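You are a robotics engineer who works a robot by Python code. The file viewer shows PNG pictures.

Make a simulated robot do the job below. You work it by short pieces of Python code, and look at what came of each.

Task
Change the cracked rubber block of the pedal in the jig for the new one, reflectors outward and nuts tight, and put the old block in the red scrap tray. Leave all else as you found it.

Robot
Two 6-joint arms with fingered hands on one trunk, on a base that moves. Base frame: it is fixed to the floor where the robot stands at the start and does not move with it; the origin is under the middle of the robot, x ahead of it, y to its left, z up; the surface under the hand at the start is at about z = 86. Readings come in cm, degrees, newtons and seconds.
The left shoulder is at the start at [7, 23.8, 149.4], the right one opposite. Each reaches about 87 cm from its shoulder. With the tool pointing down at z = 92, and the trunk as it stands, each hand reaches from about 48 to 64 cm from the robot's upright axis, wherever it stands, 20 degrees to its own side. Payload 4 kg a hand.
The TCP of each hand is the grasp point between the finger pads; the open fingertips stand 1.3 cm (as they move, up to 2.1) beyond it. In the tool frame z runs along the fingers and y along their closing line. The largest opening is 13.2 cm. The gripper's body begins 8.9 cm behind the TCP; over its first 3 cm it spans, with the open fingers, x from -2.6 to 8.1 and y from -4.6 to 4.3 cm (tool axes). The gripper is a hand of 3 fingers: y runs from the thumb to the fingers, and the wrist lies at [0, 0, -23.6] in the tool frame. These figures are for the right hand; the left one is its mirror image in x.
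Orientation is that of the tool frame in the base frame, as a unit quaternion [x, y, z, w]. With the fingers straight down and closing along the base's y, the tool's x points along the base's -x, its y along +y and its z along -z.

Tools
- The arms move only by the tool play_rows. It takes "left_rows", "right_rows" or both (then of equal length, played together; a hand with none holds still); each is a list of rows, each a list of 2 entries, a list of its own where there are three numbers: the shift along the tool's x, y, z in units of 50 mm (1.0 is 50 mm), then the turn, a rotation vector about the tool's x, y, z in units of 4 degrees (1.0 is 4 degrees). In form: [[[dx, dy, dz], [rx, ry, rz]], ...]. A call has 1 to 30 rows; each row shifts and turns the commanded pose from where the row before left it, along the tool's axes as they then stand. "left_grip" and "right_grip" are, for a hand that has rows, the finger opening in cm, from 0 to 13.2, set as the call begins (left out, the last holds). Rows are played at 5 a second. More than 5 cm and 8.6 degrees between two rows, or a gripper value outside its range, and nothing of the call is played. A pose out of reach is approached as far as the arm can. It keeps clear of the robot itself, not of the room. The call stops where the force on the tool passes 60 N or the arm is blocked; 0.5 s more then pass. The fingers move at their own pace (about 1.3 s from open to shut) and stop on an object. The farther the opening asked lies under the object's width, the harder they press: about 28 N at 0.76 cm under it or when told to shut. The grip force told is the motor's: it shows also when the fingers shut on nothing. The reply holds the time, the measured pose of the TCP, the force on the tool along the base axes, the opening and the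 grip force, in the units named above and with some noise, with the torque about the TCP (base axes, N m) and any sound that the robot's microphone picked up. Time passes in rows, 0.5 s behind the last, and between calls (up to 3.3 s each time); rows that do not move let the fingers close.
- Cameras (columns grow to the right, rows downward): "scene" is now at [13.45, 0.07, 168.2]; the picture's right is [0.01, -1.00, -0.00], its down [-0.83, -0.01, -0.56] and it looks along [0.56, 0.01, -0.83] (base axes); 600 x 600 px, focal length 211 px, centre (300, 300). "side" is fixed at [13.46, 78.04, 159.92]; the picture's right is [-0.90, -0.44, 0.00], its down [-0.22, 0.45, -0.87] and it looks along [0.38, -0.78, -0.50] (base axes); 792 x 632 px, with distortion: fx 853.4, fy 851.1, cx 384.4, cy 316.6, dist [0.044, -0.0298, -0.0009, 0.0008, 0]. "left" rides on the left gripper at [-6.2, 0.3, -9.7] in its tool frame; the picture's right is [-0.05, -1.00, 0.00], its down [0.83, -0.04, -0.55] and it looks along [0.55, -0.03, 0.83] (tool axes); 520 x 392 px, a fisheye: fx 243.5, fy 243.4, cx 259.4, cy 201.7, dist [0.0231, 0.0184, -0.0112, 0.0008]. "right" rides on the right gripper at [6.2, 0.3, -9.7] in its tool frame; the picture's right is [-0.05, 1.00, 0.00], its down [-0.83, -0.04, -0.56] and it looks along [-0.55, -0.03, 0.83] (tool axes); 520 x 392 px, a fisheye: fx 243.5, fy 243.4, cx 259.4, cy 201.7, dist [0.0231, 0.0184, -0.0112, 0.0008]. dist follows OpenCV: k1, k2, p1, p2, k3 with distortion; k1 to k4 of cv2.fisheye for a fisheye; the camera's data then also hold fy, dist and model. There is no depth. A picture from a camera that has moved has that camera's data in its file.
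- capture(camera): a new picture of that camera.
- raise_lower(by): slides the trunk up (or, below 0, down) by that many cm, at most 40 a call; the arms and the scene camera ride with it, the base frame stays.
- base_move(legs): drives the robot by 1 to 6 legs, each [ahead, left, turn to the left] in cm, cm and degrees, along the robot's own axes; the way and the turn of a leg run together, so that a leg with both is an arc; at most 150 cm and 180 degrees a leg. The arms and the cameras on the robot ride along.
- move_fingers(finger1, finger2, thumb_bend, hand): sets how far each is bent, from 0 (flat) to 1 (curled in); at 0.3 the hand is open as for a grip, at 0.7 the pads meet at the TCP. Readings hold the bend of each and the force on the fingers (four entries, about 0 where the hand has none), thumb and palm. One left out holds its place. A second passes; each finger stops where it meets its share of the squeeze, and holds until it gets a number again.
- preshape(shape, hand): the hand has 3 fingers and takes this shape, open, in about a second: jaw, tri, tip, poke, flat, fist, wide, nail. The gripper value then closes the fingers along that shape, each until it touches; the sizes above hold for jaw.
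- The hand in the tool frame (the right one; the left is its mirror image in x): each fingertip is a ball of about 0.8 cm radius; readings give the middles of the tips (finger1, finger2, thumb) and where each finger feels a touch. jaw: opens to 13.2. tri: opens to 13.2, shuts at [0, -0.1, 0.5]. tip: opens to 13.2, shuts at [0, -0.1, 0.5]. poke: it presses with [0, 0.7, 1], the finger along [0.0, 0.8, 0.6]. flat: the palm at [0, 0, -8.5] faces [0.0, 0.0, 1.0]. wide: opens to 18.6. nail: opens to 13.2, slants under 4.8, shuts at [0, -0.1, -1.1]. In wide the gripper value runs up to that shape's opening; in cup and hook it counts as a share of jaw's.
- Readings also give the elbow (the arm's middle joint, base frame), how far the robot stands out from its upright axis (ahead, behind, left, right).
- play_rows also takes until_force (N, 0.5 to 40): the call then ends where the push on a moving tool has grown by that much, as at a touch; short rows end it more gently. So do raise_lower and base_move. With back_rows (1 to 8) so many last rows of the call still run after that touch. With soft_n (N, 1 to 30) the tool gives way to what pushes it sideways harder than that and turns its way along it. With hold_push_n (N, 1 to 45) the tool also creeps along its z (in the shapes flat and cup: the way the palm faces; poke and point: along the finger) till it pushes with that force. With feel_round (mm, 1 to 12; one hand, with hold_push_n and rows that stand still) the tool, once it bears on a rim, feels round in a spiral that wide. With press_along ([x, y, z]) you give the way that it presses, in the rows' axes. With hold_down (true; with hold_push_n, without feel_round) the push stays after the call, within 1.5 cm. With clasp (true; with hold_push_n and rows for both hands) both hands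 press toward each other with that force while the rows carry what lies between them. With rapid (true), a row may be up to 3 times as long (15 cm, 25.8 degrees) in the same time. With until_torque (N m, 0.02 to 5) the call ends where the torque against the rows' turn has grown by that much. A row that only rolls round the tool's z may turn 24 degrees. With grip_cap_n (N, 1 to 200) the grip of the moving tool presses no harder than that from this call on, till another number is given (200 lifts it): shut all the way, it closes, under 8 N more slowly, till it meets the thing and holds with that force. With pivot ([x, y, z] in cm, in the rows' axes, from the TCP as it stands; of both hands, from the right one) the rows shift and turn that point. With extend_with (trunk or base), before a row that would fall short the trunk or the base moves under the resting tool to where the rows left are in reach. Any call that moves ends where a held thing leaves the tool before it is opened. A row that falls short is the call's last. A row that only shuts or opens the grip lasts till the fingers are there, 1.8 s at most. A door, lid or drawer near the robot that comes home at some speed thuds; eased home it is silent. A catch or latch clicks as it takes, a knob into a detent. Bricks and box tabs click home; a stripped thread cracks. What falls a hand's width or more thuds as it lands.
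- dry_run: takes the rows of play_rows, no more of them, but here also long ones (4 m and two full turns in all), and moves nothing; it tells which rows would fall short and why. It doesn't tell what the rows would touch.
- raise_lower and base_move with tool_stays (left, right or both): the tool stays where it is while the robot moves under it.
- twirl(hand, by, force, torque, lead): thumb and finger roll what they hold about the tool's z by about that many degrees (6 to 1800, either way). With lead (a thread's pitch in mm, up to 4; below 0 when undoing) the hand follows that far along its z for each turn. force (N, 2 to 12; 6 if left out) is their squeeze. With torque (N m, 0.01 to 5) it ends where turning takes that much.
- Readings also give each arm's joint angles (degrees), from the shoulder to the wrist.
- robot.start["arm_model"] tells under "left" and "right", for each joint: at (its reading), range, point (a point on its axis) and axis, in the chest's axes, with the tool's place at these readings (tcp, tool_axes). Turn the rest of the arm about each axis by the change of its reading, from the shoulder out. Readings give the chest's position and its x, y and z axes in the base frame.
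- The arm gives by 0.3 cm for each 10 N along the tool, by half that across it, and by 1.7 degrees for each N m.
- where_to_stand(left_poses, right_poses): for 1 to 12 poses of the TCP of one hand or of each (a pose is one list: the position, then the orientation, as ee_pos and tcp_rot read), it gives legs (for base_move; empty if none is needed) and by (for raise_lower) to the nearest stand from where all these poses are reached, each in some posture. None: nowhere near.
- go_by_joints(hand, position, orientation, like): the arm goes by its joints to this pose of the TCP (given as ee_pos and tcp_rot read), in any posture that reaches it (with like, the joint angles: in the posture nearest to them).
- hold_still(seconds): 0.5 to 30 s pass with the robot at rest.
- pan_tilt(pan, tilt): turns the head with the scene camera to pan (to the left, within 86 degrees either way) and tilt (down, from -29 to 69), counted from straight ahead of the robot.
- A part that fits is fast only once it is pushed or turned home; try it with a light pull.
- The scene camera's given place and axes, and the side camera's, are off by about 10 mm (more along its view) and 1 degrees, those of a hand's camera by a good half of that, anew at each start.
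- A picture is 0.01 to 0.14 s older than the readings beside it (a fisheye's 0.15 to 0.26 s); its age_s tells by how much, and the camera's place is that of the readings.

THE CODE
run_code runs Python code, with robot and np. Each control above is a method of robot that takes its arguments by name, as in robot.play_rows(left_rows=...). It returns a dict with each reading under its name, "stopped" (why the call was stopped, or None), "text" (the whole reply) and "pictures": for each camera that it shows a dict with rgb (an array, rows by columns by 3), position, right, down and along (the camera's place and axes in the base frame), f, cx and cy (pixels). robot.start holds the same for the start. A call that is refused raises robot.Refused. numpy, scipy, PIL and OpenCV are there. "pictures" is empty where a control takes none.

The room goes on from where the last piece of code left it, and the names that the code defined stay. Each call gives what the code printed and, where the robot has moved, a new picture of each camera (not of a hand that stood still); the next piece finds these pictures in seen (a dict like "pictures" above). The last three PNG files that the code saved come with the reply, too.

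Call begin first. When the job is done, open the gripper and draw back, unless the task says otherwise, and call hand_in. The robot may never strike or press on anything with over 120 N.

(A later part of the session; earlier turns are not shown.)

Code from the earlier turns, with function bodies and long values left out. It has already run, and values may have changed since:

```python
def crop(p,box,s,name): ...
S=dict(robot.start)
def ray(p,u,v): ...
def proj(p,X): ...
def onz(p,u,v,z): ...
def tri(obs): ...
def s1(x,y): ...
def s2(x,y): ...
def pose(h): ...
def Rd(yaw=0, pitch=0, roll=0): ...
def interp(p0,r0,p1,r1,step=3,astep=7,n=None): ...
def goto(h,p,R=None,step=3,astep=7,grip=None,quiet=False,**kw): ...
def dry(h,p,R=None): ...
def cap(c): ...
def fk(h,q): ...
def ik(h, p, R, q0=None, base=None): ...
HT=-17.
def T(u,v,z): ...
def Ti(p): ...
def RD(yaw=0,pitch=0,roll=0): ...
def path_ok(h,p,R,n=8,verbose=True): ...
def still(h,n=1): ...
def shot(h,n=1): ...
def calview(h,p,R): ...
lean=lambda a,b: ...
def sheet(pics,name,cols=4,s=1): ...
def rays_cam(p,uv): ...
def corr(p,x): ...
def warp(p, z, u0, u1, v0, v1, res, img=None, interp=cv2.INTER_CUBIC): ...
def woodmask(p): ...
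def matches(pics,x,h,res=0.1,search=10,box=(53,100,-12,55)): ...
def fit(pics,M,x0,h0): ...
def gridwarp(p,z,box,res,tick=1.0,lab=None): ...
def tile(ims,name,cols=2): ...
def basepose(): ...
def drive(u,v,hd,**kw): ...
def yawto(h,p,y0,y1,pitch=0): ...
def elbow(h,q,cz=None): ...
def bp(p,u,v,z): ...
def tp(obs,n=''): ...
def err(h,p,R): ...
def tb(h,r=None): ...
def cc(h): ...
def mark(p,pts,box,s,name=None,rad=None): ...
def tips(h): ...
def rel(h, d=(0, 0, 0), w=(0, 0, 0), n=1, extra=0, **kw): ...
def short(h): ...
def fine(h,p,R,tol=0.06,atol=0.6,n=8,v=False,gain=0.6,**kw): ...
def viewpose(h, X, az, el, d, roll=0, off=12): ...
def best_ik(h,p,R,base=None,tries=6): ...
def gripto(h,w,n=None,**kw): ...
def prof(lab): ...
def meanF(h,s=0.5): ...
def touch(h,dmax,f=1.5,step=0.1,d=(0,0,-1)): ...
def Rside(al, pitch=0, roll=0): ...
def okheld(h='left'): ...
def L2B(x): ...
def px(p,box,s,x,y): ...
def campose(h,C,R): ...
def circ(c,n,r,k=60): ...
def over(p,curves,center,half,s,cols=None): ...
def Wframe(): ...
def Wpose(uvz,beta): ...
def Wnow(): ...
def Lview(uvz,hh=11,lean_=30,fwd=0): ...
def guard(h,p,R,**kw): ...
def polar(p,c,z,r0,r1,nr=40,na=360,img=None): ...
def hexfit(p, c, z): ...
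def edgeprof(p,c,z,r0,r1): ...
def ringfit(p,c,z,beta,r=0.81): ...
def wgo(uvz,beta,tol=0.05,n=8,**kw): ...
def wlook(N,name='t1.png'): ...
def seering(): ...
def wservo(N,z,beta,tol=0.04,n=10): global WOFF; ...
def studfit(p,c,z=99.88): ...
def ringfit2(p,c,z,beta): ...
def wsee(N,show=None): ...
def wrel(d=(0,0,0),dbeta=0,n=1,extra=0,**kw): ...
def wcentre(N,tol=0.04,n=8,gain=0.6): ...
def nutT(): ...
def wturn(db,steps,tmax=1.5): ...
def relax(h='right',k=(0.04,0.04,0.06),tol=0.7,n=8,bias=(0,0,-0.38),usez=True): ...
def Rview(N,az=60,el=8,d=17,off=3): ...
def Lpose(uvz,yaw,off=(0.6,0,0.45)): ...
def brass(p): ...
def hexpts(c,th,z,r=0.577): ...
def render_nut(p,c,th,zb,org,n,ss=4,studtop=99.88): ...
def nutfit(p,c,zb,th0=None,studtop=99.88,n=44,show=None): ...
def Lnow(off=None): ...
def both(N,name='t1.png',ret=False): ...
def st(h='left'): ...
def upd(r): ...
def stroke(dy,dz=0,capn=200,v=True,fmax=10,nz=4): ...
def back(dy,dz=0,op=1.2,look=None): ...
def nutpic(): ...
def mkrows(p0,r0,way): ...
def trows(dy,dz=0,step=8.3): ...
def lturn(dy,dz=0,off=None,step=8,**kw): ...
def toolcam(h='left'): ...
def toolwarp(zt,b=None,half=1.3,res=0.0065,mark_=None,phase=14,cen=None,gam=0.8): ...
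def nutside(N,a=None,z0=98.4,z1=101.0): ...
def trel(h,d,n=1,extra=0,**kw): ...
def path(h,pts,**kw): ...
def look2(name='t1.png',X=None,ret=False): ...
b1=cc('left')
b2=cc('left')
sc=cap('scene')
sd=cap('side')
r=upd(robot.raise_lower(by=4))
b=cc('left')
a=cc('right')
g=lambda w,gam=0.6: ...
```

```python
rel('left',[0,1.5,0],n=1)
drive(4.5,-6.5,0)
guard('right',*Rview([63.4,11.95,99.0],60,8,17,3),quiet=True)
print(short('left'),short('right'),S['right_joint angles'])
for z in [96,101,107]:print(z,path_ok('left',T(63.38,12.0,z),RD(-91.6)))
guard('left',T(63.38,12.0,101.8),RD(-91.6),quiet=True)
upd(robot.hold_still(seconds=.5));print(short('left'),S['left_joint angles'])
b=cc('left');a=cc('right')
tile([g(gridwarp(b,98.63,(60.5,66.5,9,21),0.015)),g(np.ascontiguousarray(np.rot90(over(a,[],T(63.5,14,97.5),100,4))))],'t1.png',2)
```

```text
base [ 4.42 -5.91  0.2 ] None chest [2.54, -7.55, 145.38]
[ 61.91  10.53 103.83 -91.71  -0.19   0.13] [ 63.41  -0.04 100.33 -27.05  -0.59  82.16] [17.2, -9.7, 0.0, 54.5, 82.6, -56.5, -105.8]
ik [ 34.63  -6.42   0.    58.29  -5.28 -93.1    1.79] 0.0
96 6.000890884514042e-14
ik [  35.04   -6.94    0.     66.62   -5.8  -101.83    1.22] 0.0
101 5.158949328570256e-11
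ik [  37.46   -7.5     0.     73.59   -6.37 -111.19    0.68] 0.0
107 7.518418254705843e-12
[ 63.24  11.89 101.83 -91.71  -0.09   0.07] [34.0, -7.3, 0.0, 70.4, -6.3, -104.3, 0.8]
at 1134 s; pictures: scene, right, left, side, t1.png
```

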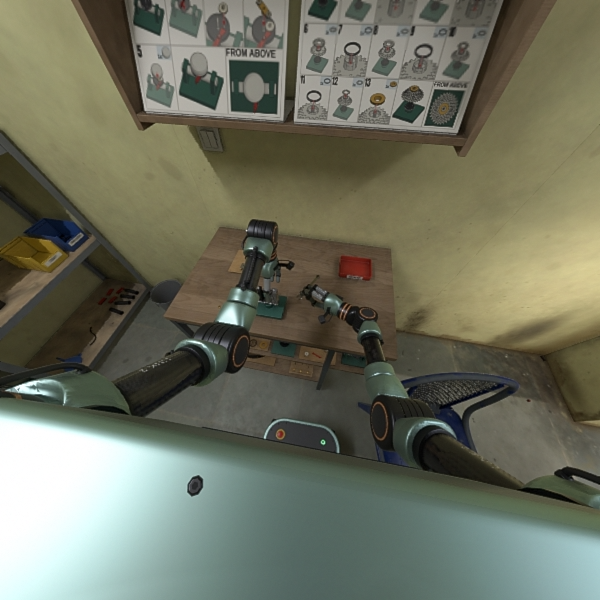

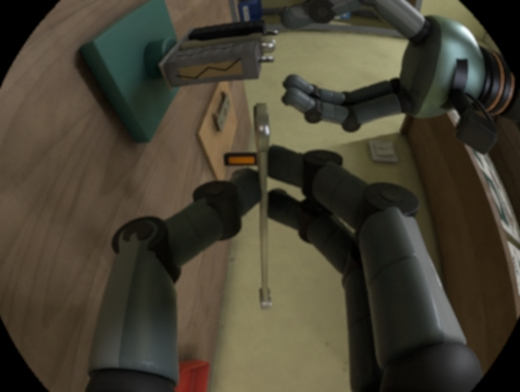

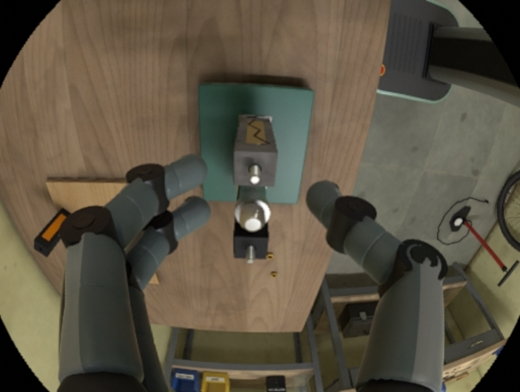

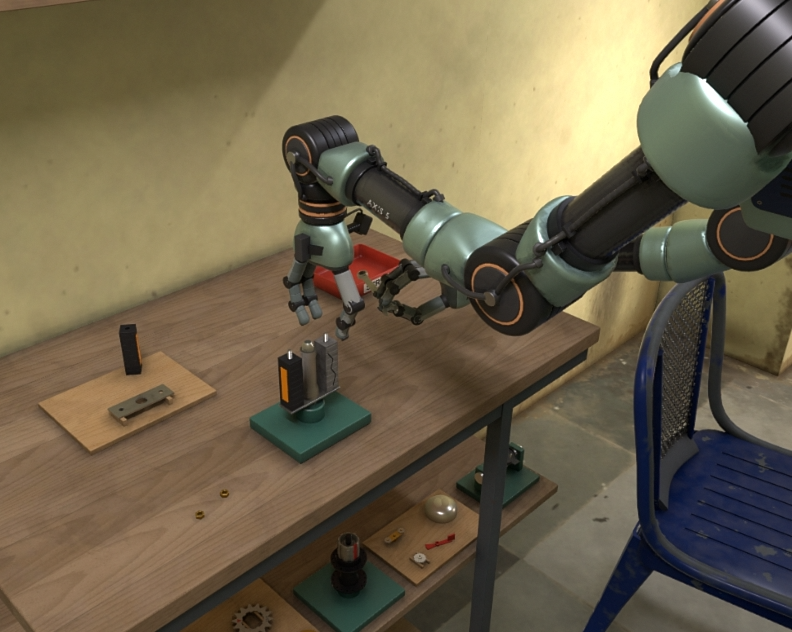

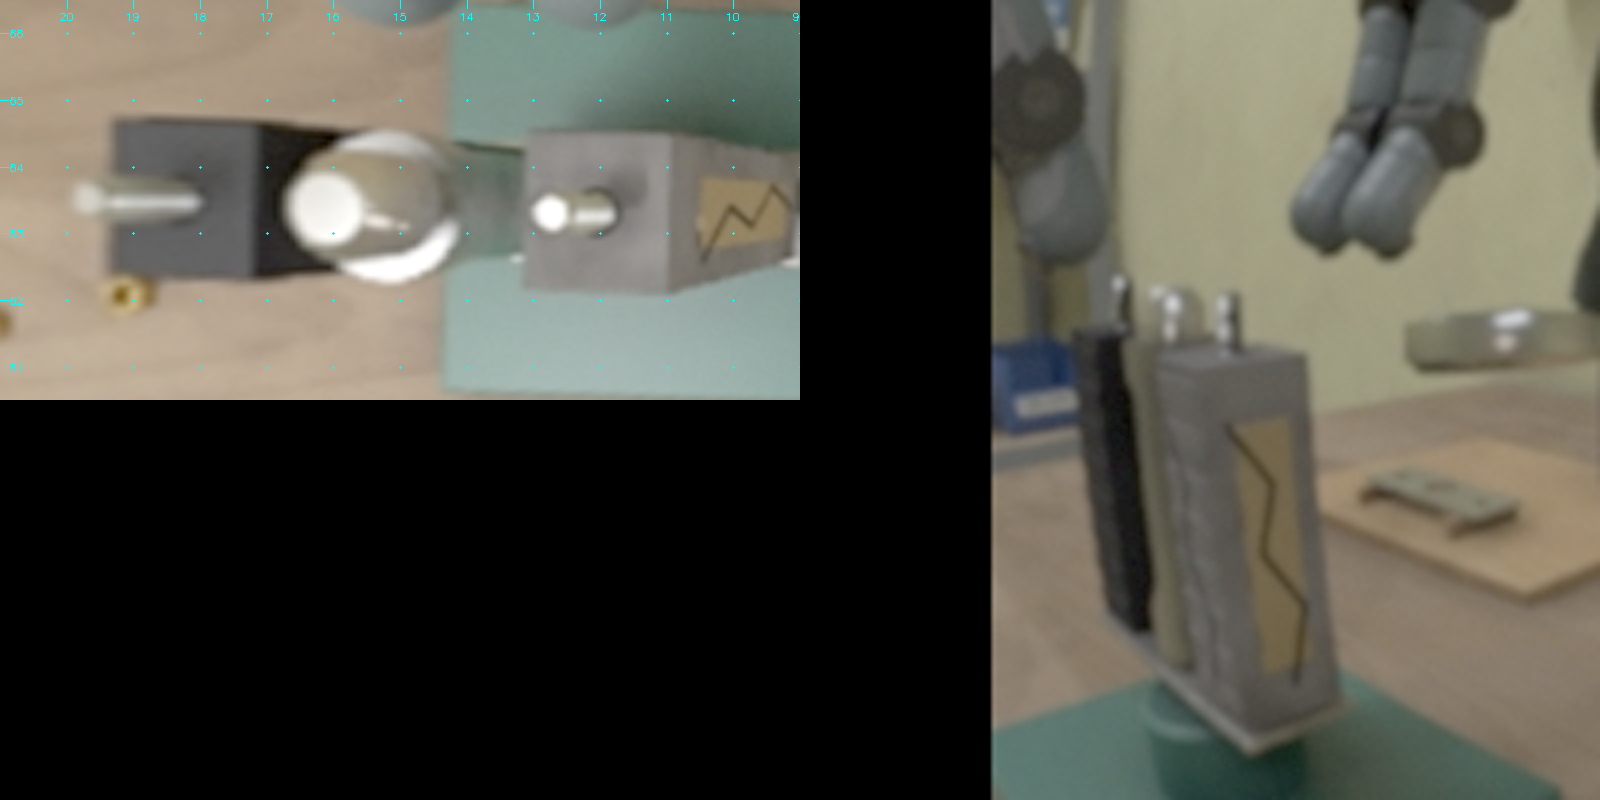

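```python
guard('left',T(63.42,11.9,96.7),RD(-91.6),step=1.0,quiet=True,until_force=3)
print(short('left'))
gripto('left',3.0,4,grip_cap_n=200)
gripto('left',0,7,grip_cap_n=12)
st();print(S['left_fingertips'],short('left'),meanF('left'))
look2(X=T(63.4,12,96))
```

```text
[ 63.7   12.02  96.63 -91.71  -0.09   0.07]
   yaw -91.7 z 96.63 w 1.89 g 12.0 ff [ 5.2  4.8 11.3] F [-0.9   0.56 -1.2 ] Tz 0.0 touch [[-1.12, 0.95, 0.49], [0.96, 1.05, 0.5], [0.0, -1.43, 0.44]]
[[-1.17, 1.59, 0.49], [1.2, 1.52, 0.5], [-0.02, -2.0, 0.34]] [ 63.66  12.02  96.63 -91.71  -0.03   0.16] [-1.51 -0.3   0.04]
at 1140 s; pictures: scene, left, side, t1.png
```

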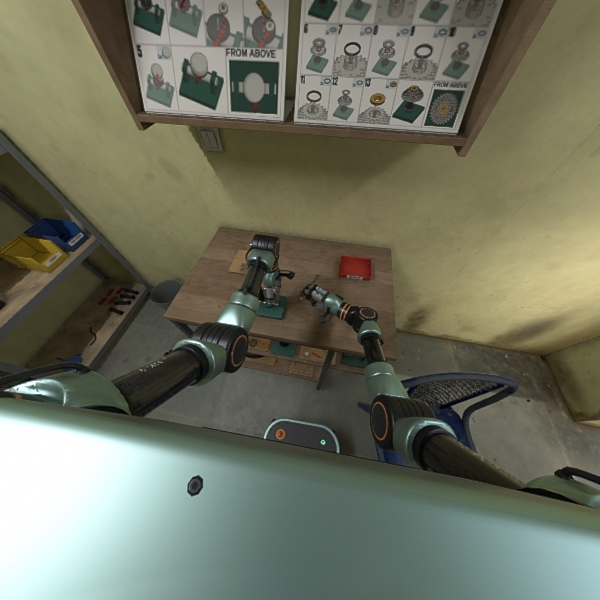

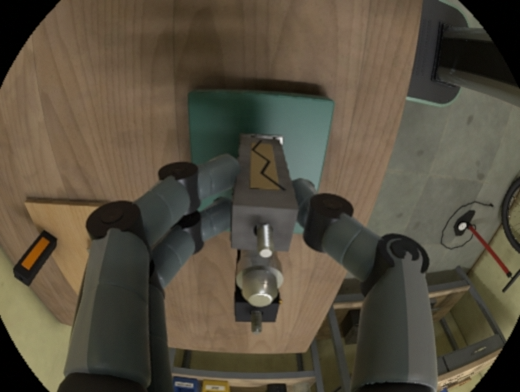

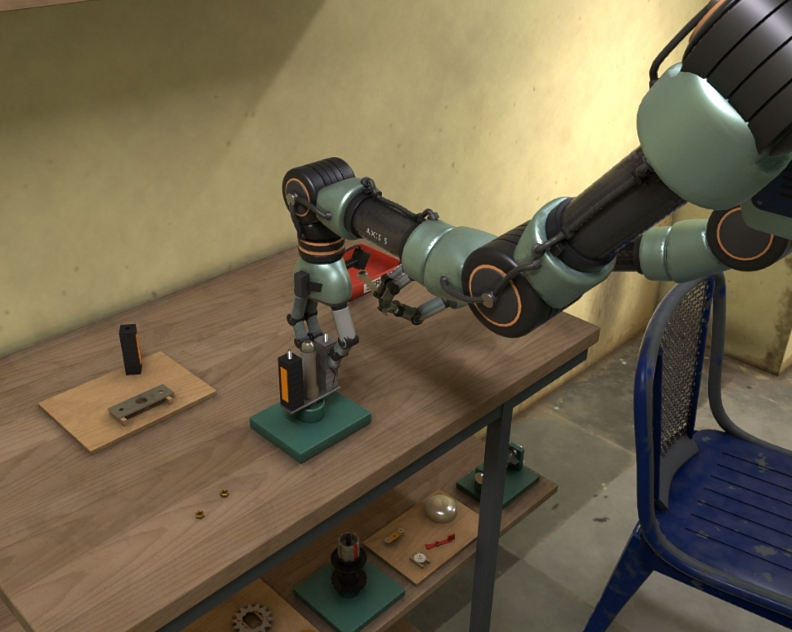

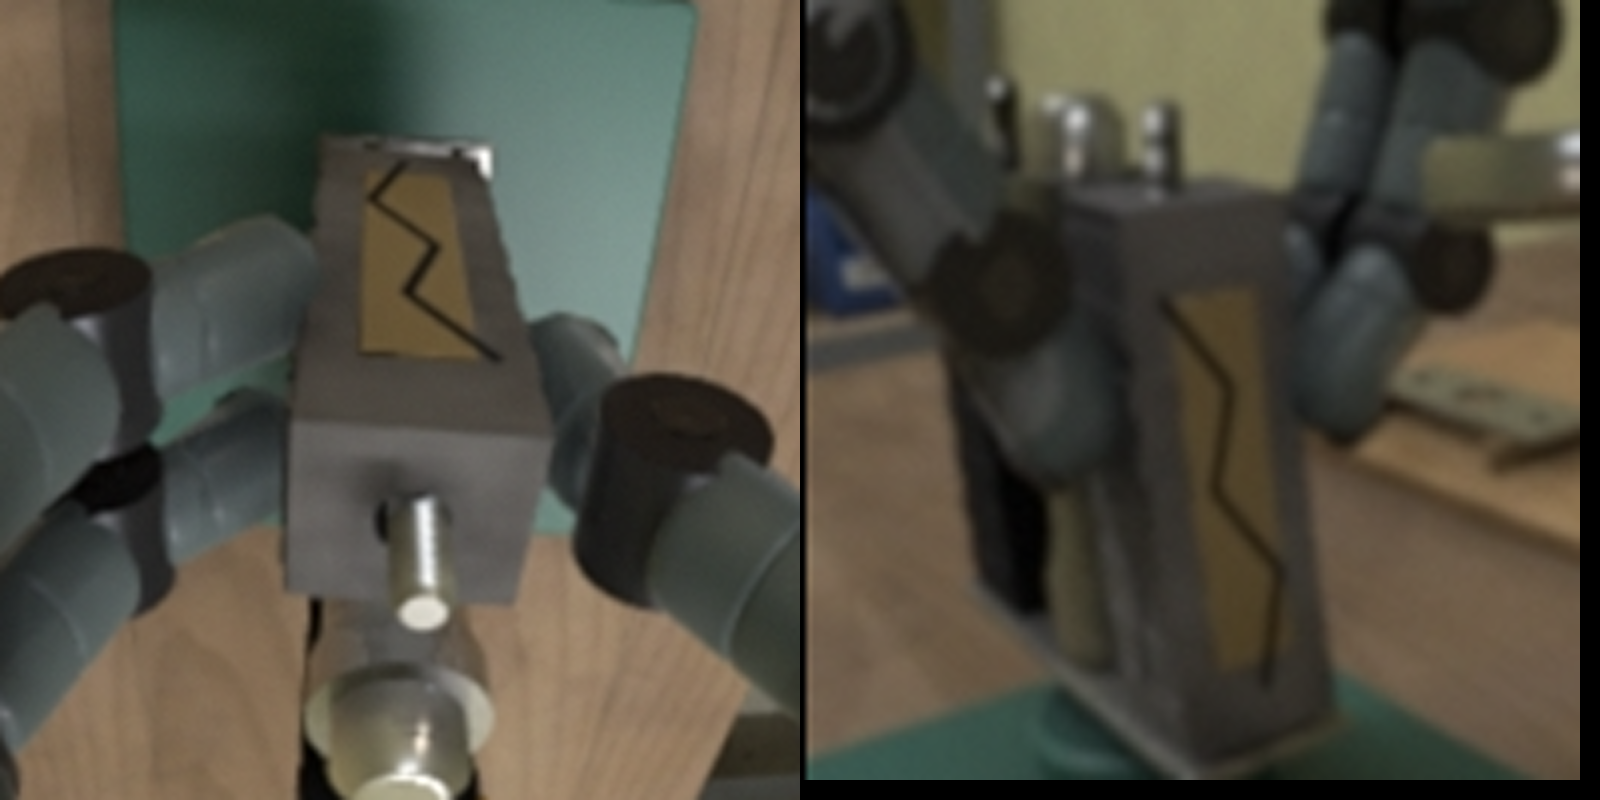

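```python
rel('left',[-0.08,0,0],n=1)
print(meanF('left'))
LOG=[];OLD0=(cc('left'),short('left').copy())
for dz in [1.0,2.0,2.0,2.0]:
    r=rel('left',[0,0,dz],n=int(dz/0.5),until_force=4)
    F=meanF('left');print(short('left'),F,r['stopped']);LOG.append((short('left').copy(),F))
    if r['stopped']:break
    if np.linalg.norm(F[:2])>0.8: rel('left',np.r_[np.clip(F[:2]*0.04,-.1,.1),0],n=1)
st()
look2(X=T(63.4,12,100))
```

```text
[-1.51 -0.09  0.21]
[ 63.59  12.1   97.73 -91.71  -0.09   0.07] [-0.1  -0.03 -0.44] None
[ 63.59  12.08  99.58 -91.71  -0.09   0.07] [-0.06 -0.01 -0.65] None
[ 63.57  11.93 101.64 -91.71  -0.09   0.07] [ 0.13 -0.03 -0.6 ] None
[ 63.55  11.93 103.67 -91.71  -0.09   0.07] [-0.25  0.26 -0.31] None
   yaw -91.7 z 103.67 w 1.85 g 11.6 ff [ 5.4  5.7 11.2] F [ 0.57  0.18 -1.4 ] Tz -0.01 touch [[-1.12, 1.02, 0.58], [0.96, 1.12, 0.47], [0.02, -1.45, 0.48]]
at 1148 s; pictures: scene, left, side, t1.png
```

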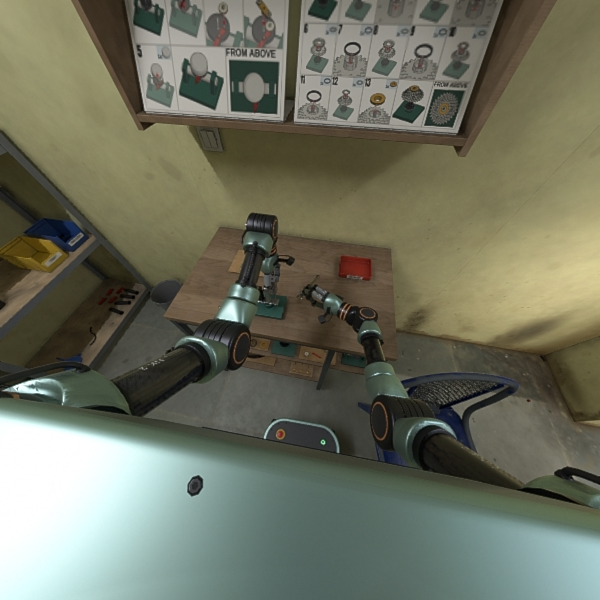

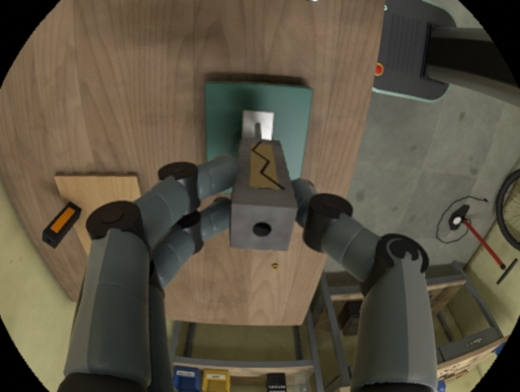

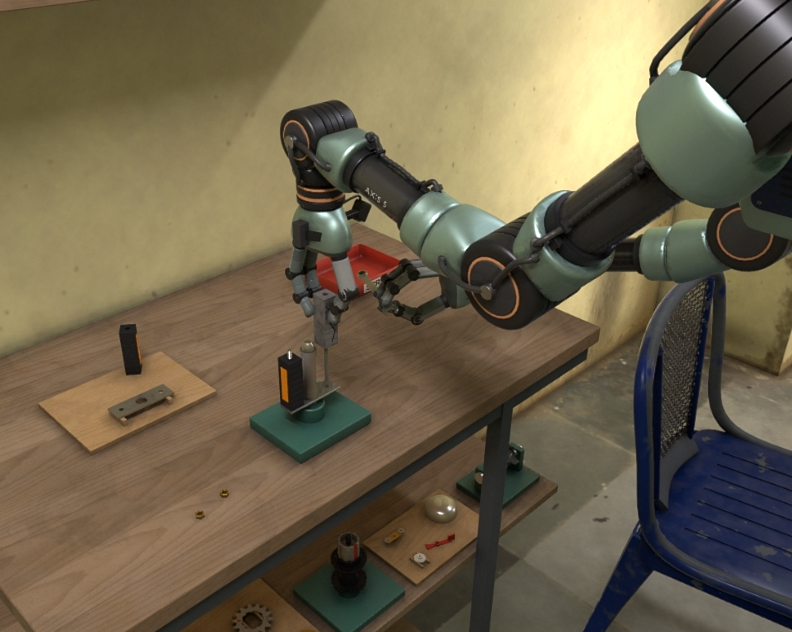

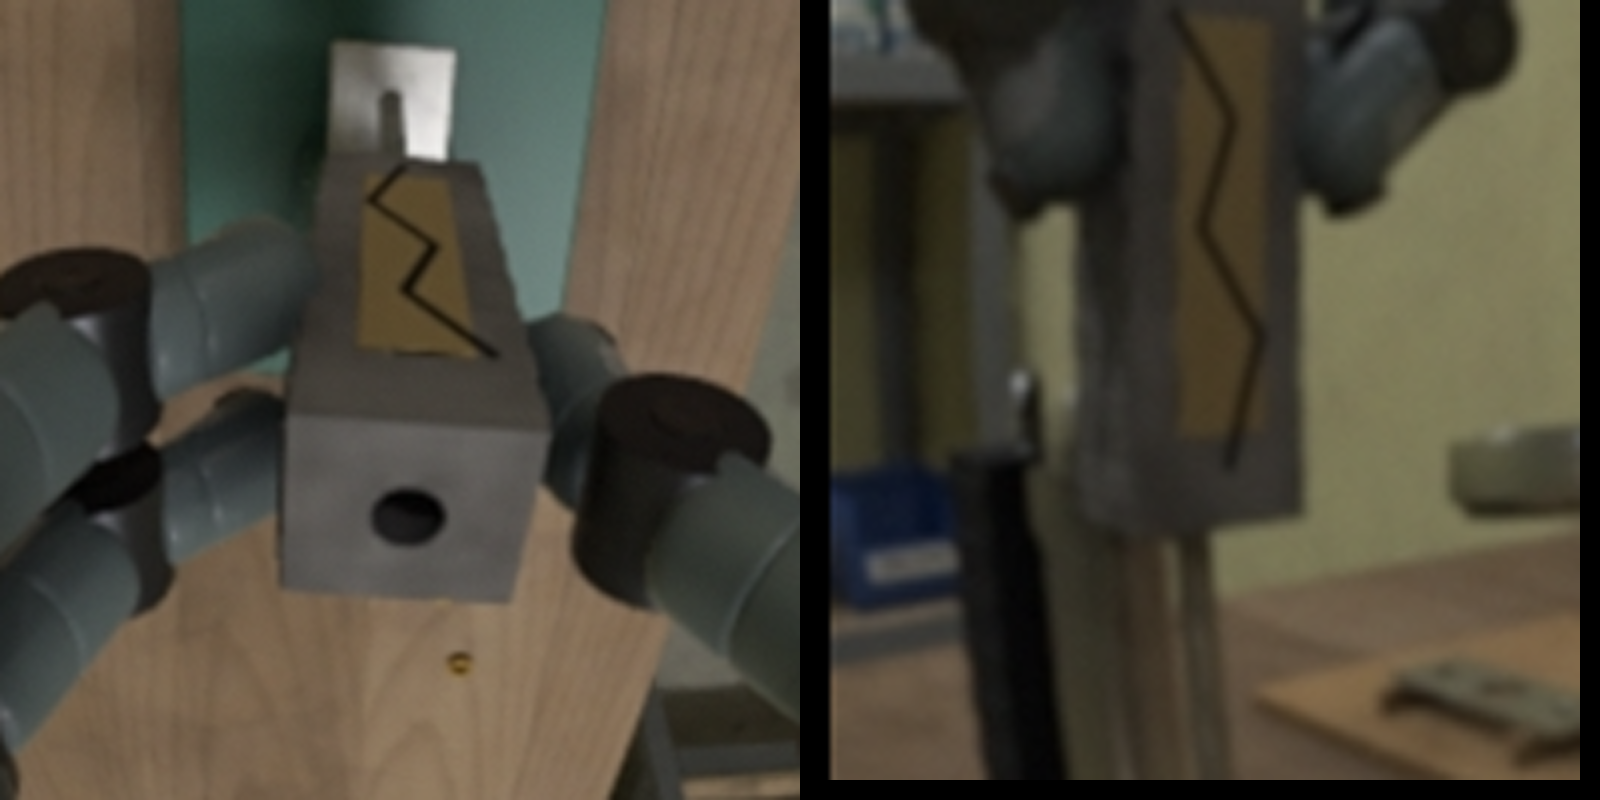

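```python
rel('left',[0,0,1.0],n=2,until_force=4);upd(robot.hold_still(seconds=.5))
REF=(cc('left'),cc('right'),short('left').copy(),short('right').copy(),pose('right'),basepose());print(REF[2],REF[3])
rel('left',[0,0,2.3],n=4,until_force=4);st()
ims=look2(X=T(63.4,12,100),ret=True)
Rr=pose('right')[1]
print(path_ok('right',T(60,-17,110),Rr))
guard('right',T(62,-8,102),Rr,quiet=True);guard('right',T(60,-17,110),Rr,quiet=True)
print(short('right'),S['right_joint angles'],Ti(S['right_elbow']))
tile(ims,'t1.png',2)
# feasibility at the tray from the turned stand
bx=T(21.4,-3.5,0);cz=141.4
for hd in [-15,-20,-25]:
  for ln in [(25,-10),(35,-20),(50,-25)]:
    R_=lean(*ln)*RD(-120)
    q,e=ik('left',T(93,-17,92),R_,base=(bx[0],bx[1],HT+hd,cz));print(hd,ln,q,round(e,2),Ti(R_.apply([0,0,1])))
```

```text
[ 63.62  11.94 104.77 -91.71  -0.03   0.16] [ 63.5   -0.06 100.22 -27.05  -0.59  82.16]
   yaw -91.7 z 106.85 w 1.85 g 11.7 ff [ 5.2  5.7 11.1] F [-0.32  0.01 -0.5 ] Tz 0.0 touch [[-1.14, 0.98, 0.45], [0.93, 1.17, 0.57], [-0.03, -1.42, 0.41]]
ik [  6.17  12.54   0.    86.26  92.58 -64.53 -82.83] 0.0
2.2851999870234456e-11
[ 60.26 -17.25 110.   -27.05  -0.59  82.16] [6.0, 12.8, 0.0, 87.1, 92.6, -64.5, -82.3] [ 17.58 -37.22 114.71]
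-15 (25, -10) [ 56.96 -15.16   0.    10.74 -14.24 -41.64   1.91] 0.58 [ 0.42 -0.17 -0.89]
-15 (35, -20) [ 38.85 -13.65   0.    38.89  -4.17 -39.61 -14.17] 0.0 [ 0.54 -0.34 -0.77]
-15 (50, -25) [ 29.74 -13.28   0.    45.77   2.48 -23.09 -27.67] 0.0 [ 0.69 -0.42 -0.58]
-20 (25, -10) [ 45.67 -11.04   0.    33.15 -11.61 -53.04  -1.27] 0.0 [ 0.42 -0.17 -0.89]
-20 (35, -20) [ 32.89  -9.25   0.    50.28  -1.91 -44.4  -13.17] 0.0 [ 0.54 -0.34 -0.77]
-20 (50, -25) [ 24.79  -9.     0.    54.93   2.89 -26.48 -24.06] 0.0 [ 0.69 -0.42 -0.58]
-25 (25, -10) [ 38.55  -6.39   0.    46.71  -8.55 -59.01  -1.73] 0.0 [ 0.42 -0.17 -0.89]
-25 (35, -20) [ 28.01  -4.33   0.    58.97   0.62 -47.75 -10.95] 0.0 [ 0.54 -0.34 -0.77]
-25 (50, -25) [ 20.37  -4.26   0.    62.39   3.29 -28.9  -19.42] 0.0 [ 0.69 -0.42 -0.58]
at 1160 s; pictures: scene, right, left, side, t1.png
```

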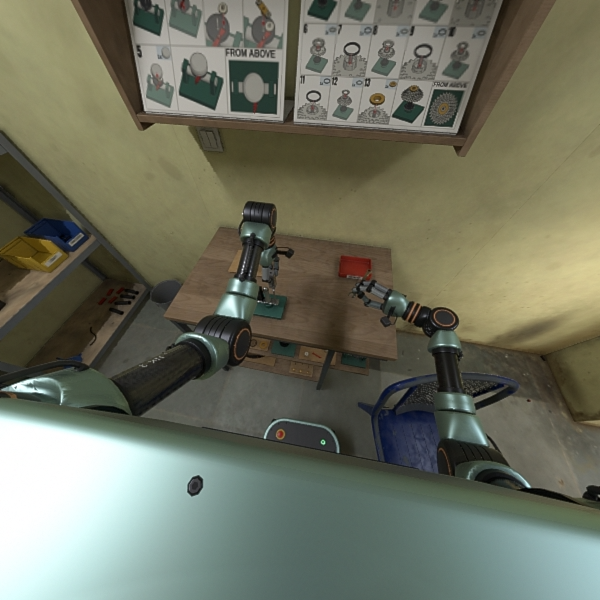

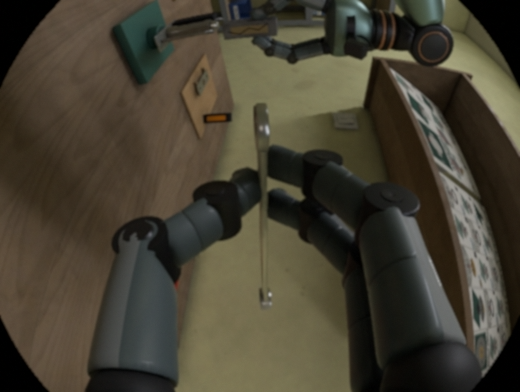

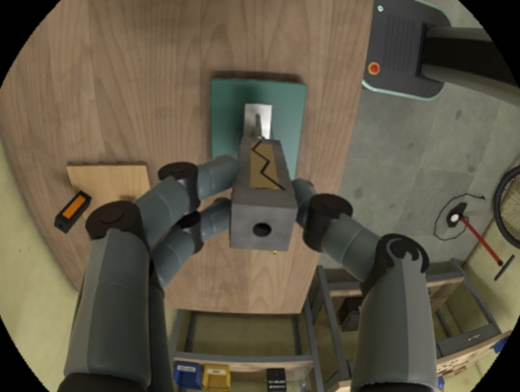

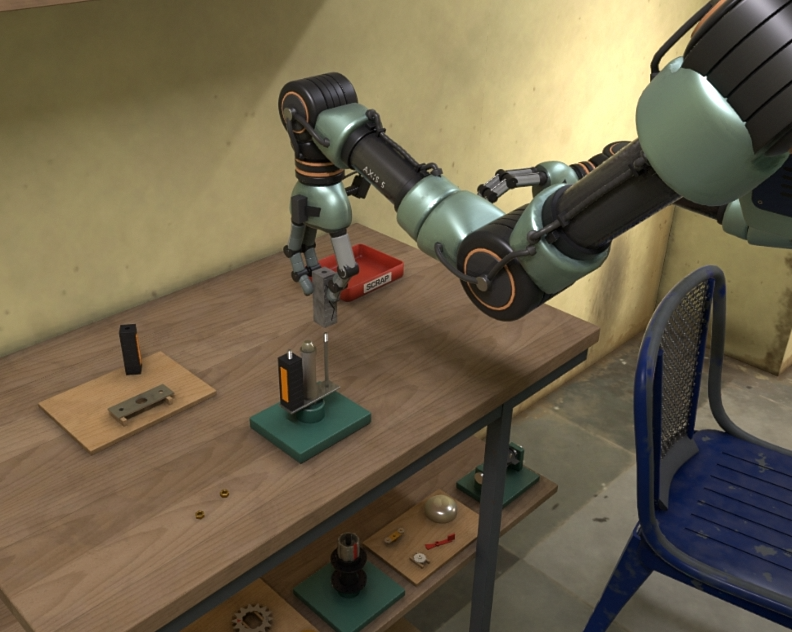

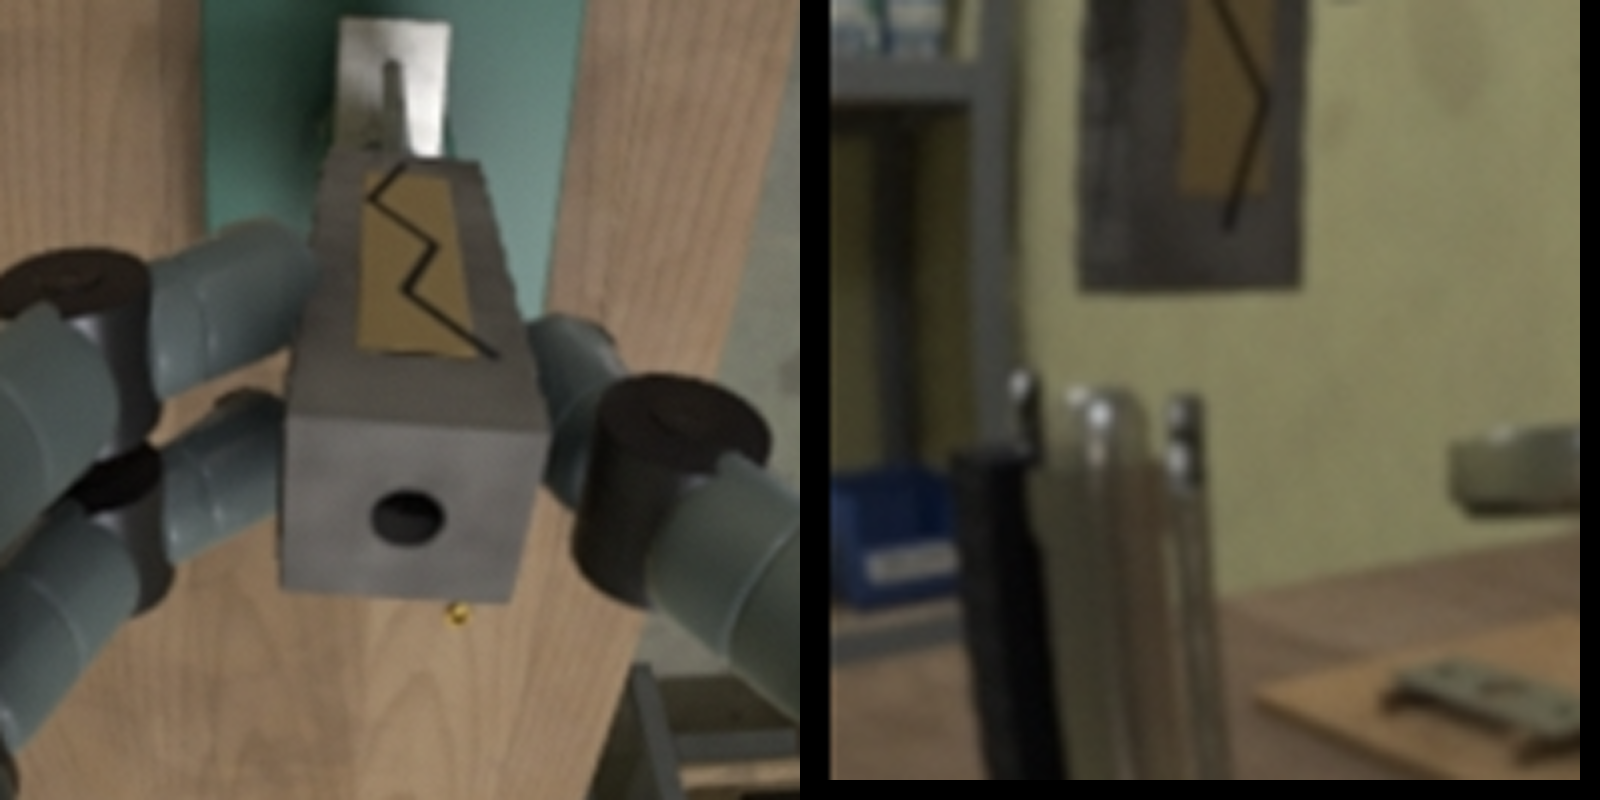

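```python
guard('right',T(60,-17,116),Rr,quiet=True)
drive(21.0,-3.0,0)
r=upd(robot.raise_lower(by=-4));print(r['stopped'])
r=upd(robot.base_move(legs=[[0,0,-22]]));print(r['stopped'],basepose())
print(short('left'),short('right'),Ti(S['right_elbow']));st()
b=cc('left')
tile([gridwarp(b,88.5,(80,104,-32,-4),0.035,tick=2),gridwarp(b,86.3,(80,104,-32,-4),0.035,tick=2)],'t1.png',2)
```

```text
base [21.63 -2.82  0.3 ] None chest [20.16, -9.39, 145.28]
None
None (np.float64(21.164043775819128), np.float64(-3.2126081390688888), -21.5)
[  83.02   -7.98  103.02 -113.3     0.52   -0.24] [ 68.71 -33.36 112.08 -48.57  -0.49  82.07] [ 21.78 -37.56 111.04]
   yaw -113.3 z 103.02 w 1.94 g 12.1 ff [ 5.6  5.3 11.3] F [-0.1  -0.35 -0.6 ] Tz 0.01 touch [[-1.22, 0.96, 0.5], [0.84, 1.13, 0.53], [0.01, -1.25, 0.4]]
at 1168 s; pictures: scene, right, left, side, t1.png
```

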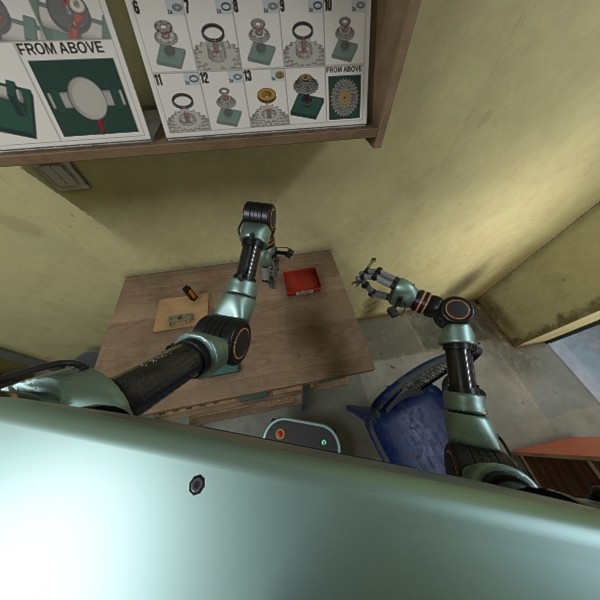

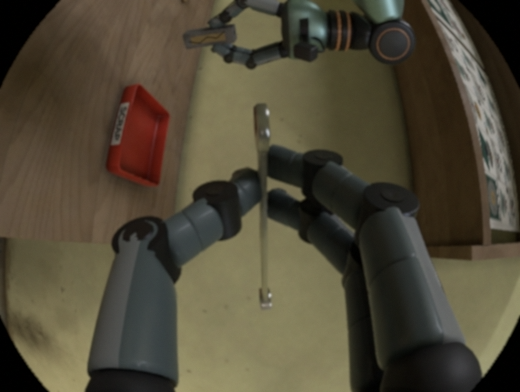

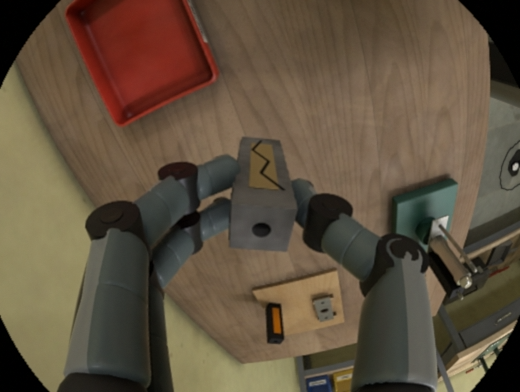

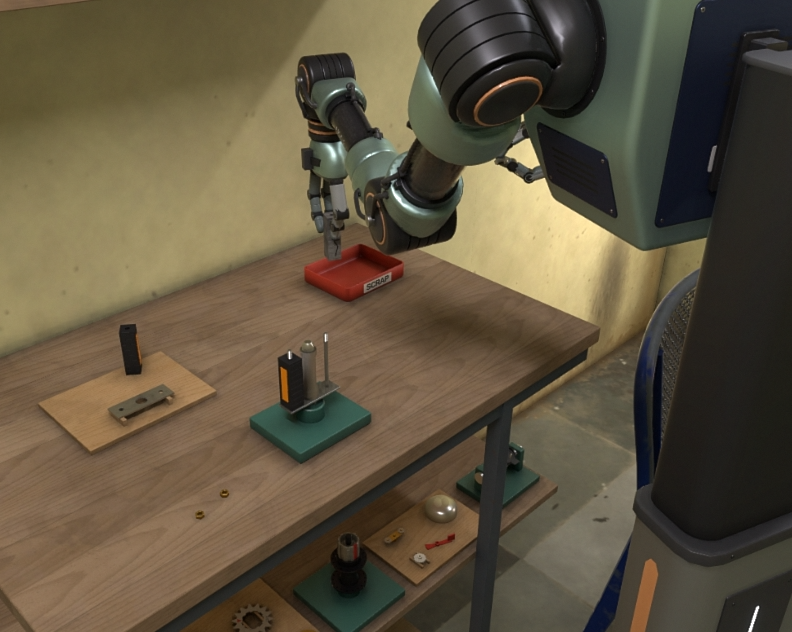

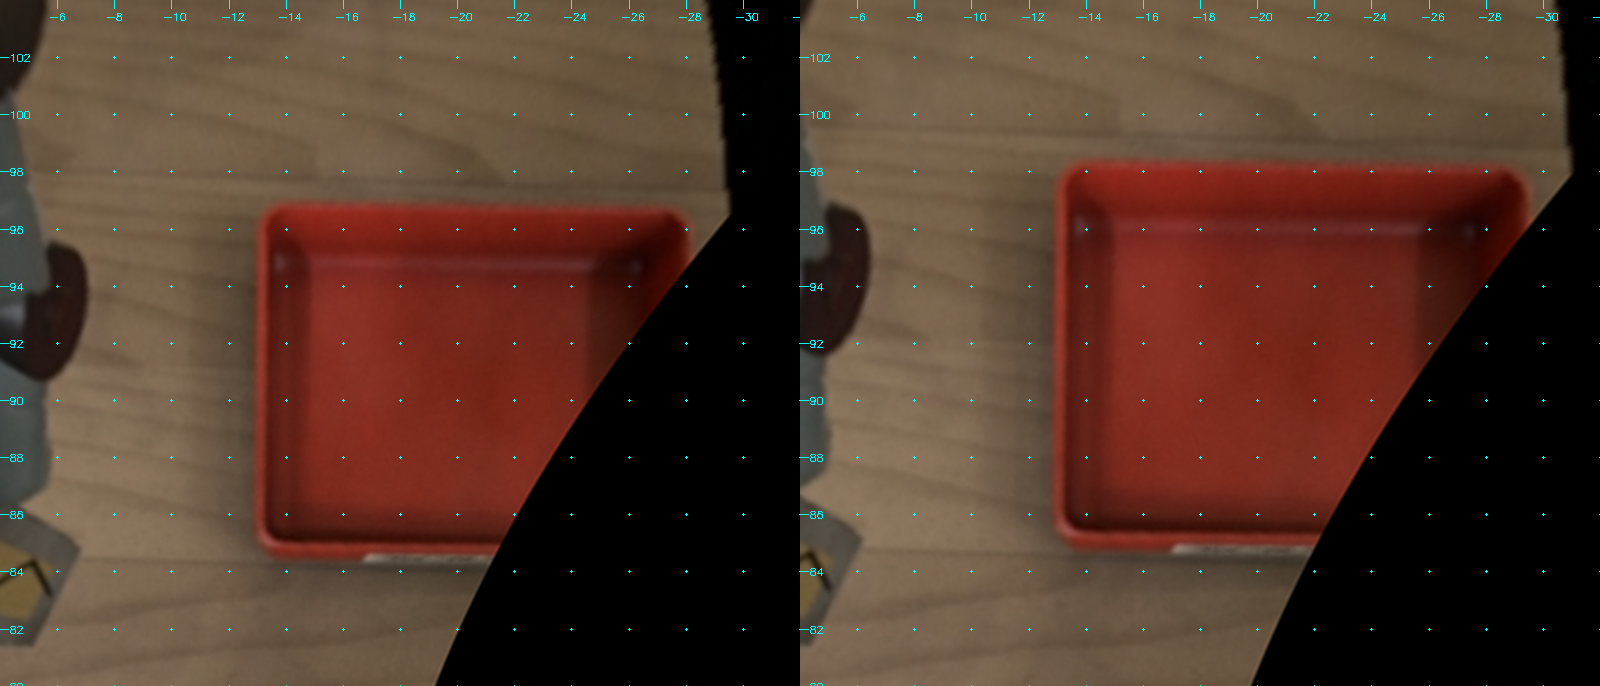

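```python
Rt=RD(-45,56)
print(Ti(Rt.apply([0,0,1])),Ti(Rt.apply([0,1,0])))
e1=path_ok('left',T(88,-17,99),Rt);e2=path_ok('left',T(90,-19.5,89.8),Rt)
if max(e1,e2)<0.3:
    d=dry('left',T(88,-17,99),Rt)
    r=goto('left',T(88,-17,99),Rt,quiet=True,until_force=8);print(r['stopped'],short('left'),S['left_joint angles'])
    r=goto('left',T(90,-19.5,92),Rt,quiet=True,until_force=4);print(r['stopped'],short('left'),S['left_joint angles'])
st()
```

```text
[ 0.59 -0.59 -0.56] [0.71 0.71 0.  ]
ik [ 13.77  -6.73   0.    82.85  19.68 -45.95  57.95] 0.0
ik [ 22.9   -6.61   0.    52.87  31.53 -26.55  44.14] 0.0
every row is in reach
left fingertips at the last pose, as now bent (base frame): [[81.1, -42.2, 99.6], [80.5, -41.0, 97.6], [77.6, -43.2, 98.7]]
None [ 88.1  -17.08  98.83 -45.28  56.06   0.17] [13.5, -6.5, 0.0, 83.5, 20.1, -45.9, 57.7]
None [ 90.13 -19.51  92.07 -44.93  55.99   0.38] [20.4, -7.0, 0.0, 61.2, 25.9, -31.2, 50.0]
   yaw -44.9 z 92.07 w 1.94 g 12.3 ff [ 5.8  5.4 11.2] F [-0.35 -0.21  0.1 ] Tz -0.02 touch [[-1.09, 1.1, 0.53], [0.91, 1.09, 0.48], [-0.02, -1.36, 0.44]]
at 1176 s; pictures: scene, left, side
```

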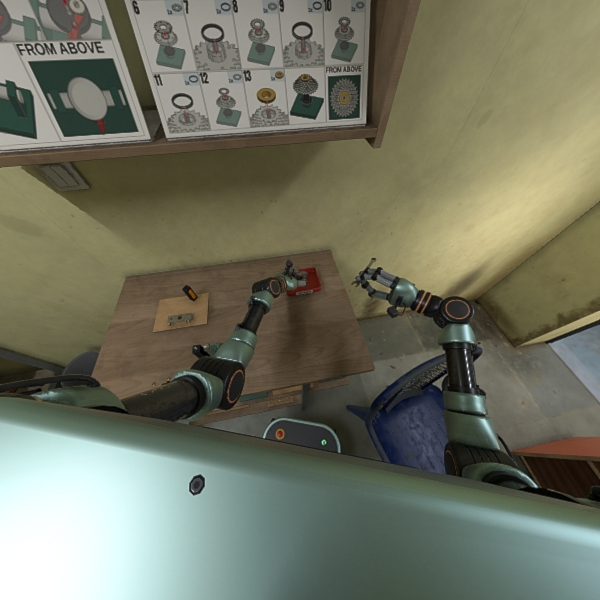

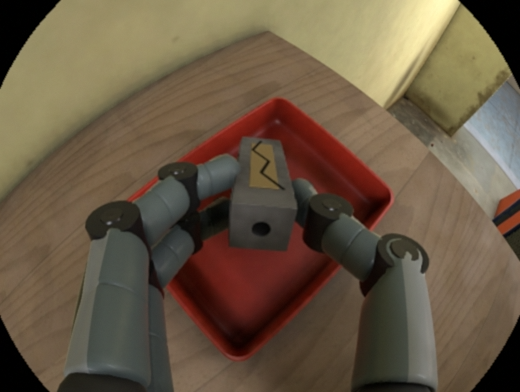

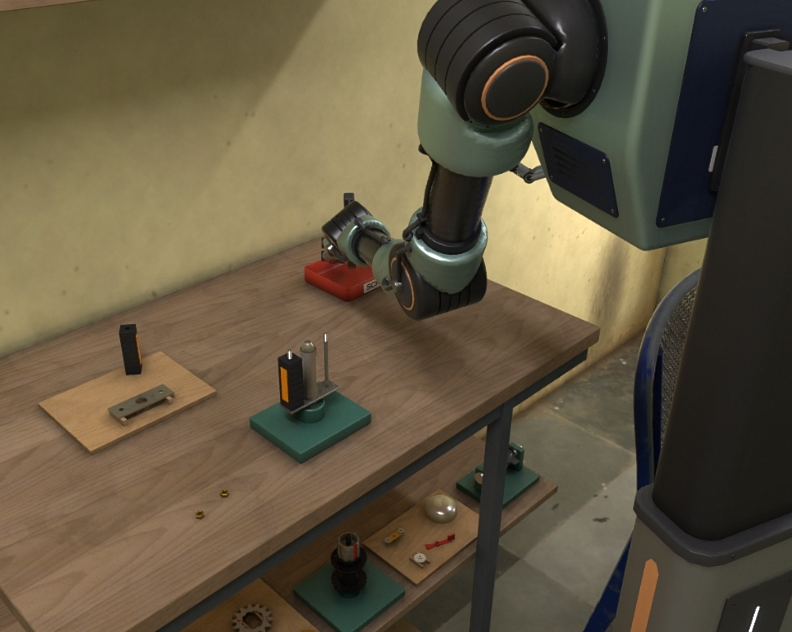

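```python
print(Ti(S['left_elbow']))
touch('left',2.6,1.3,0.15)
gripto('left',2.8,4);gripto('left',5.0,4,grip_cap_n=200)
st()
b0=cc('left')
guard('left',T(87.5,-16.5,98),Rt,quiet=True)
upd(robot.hold_still(seconds=.5))
tile([np.asarray(b0['rgb']).astype(np.uint8),gridwarp(cc('left'),88,(82,100,-31,-10),0.04,tick=2)],'t1.png',2)
```

```text
[ 47.95   7.69 112.91]
touch [ 89.81 -19.44  90.09] F [0.21 0.04 0.49] stopped in row 15 (left hand): the force on the tool changed by as much as was asked; the commanded pose now lies on the row's line, as far along as the tool got
   yaw -44.7 z 90.13 w 4.88 g 0.0 ff [0.1 0.1 0. ] F [-0.04  0.82  1.  ] Tz -0.01 touch None
at 1188 s; pictures: scene, left, side, t1.png
```

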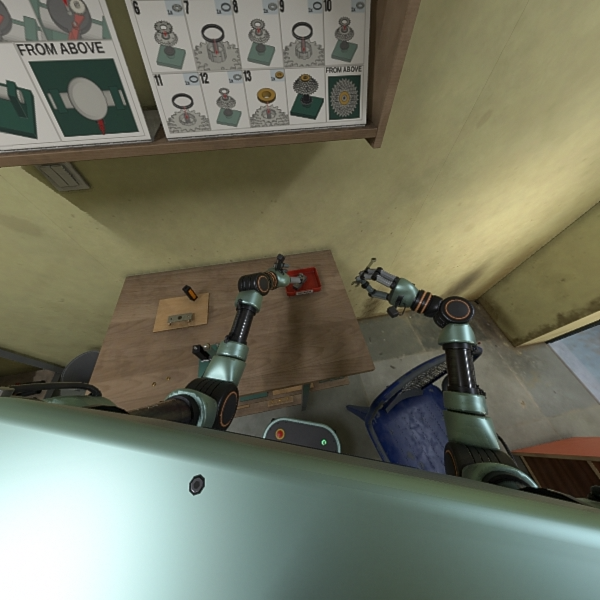

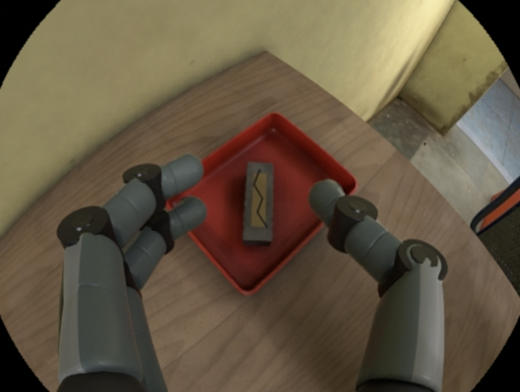

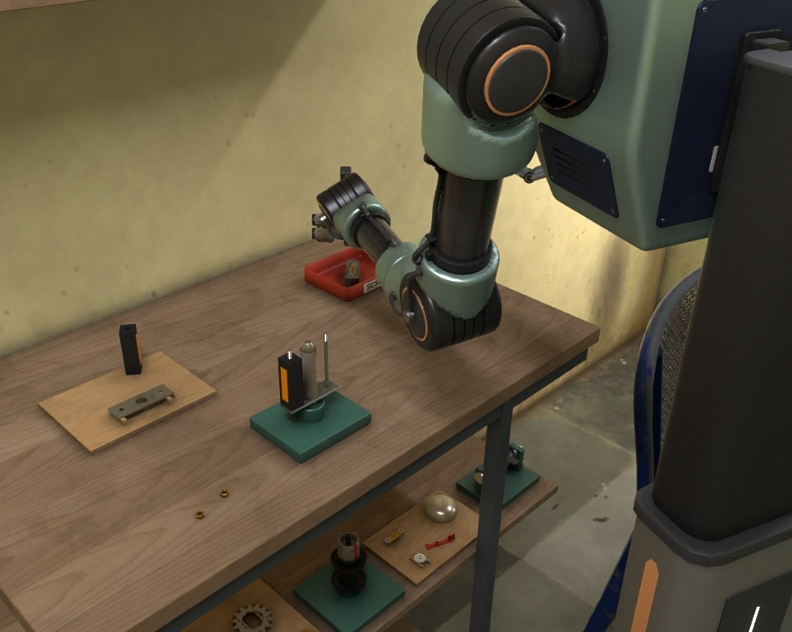

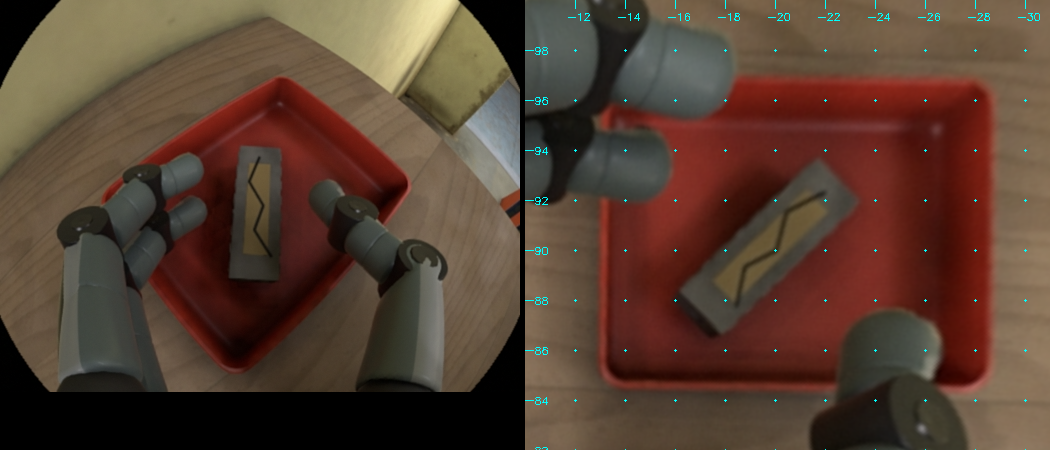

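```python
c=S['chest position'];hd=S['robot x, y, heading'][2]
for dz in [0,-3,-5,-7]:
  for z in [91.9,97]:
    q,e=ik('left',T(92,25.1,z),RD(-127),base=(c[0],c[1],hd,c[2]+dz));print(dz,z,q,round(e,2))
print(path_ok('left',T(85,-5,102),RD(-80,15)))
goto('left',T(85,-5,102),RD(-80,15),quiet=True,until_force=8)
print(path_ok('left',T(85,20,102),RD(-127)))
guard('left',T(85,20,102),RD(-127),quiet=True,until_force=8)
print(short('left'),S['left_joint angles'],Ti(S['left_elbow']))
```

```text
0 91.9 [ 39.62  29.06   0.    39.11  22.06 -83.24 -37.8 ] 0.0
0 97 [ 37.38  31.57   0.    51.07  24.54 -92.84 -34.73] 0.0
-3 91.9 [ 37.87  30.56   0.    46.87  23.6  -89.19 -35.84] 0.0
-3 97 [ 37.44  32.92   0.    55.91  25.73 -97.62 -33.4 ] 0.0
-5 91.9 [ 37.4   31.52   0.    50.89  24.5  -92.68 -34.78] 0.0
-5 97 [  37.87   33.75    0.     58.54   26.42 -100.59  -32.66] 0.0
-7 91.9 [ 37.33  32.43   0.    54.27  25.32 -95.92 -33.85] 0.0
-7 97 [  38.58   34.52    0.     60.78   27.01 -103.44  -32.03] 0.0
ik [  31.69    4.35    0.     79.82   17.21 -103.42   34.74] 0.0
8.877514519422538e-11
ik [  22.8    33.75    0.     84.5    32.62 -108.21  -18.65] 0.0
2.7919653666489113e-10
[  85.2    20.06  101.94 -126.89   -0.11   -0.33] [22.7, 33.8, 0.0, 84.9, 32.6, -108.5, -18.4] [ 55.11  28.28 118.21]
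at 1204 s; pictures: scene, left, side
```

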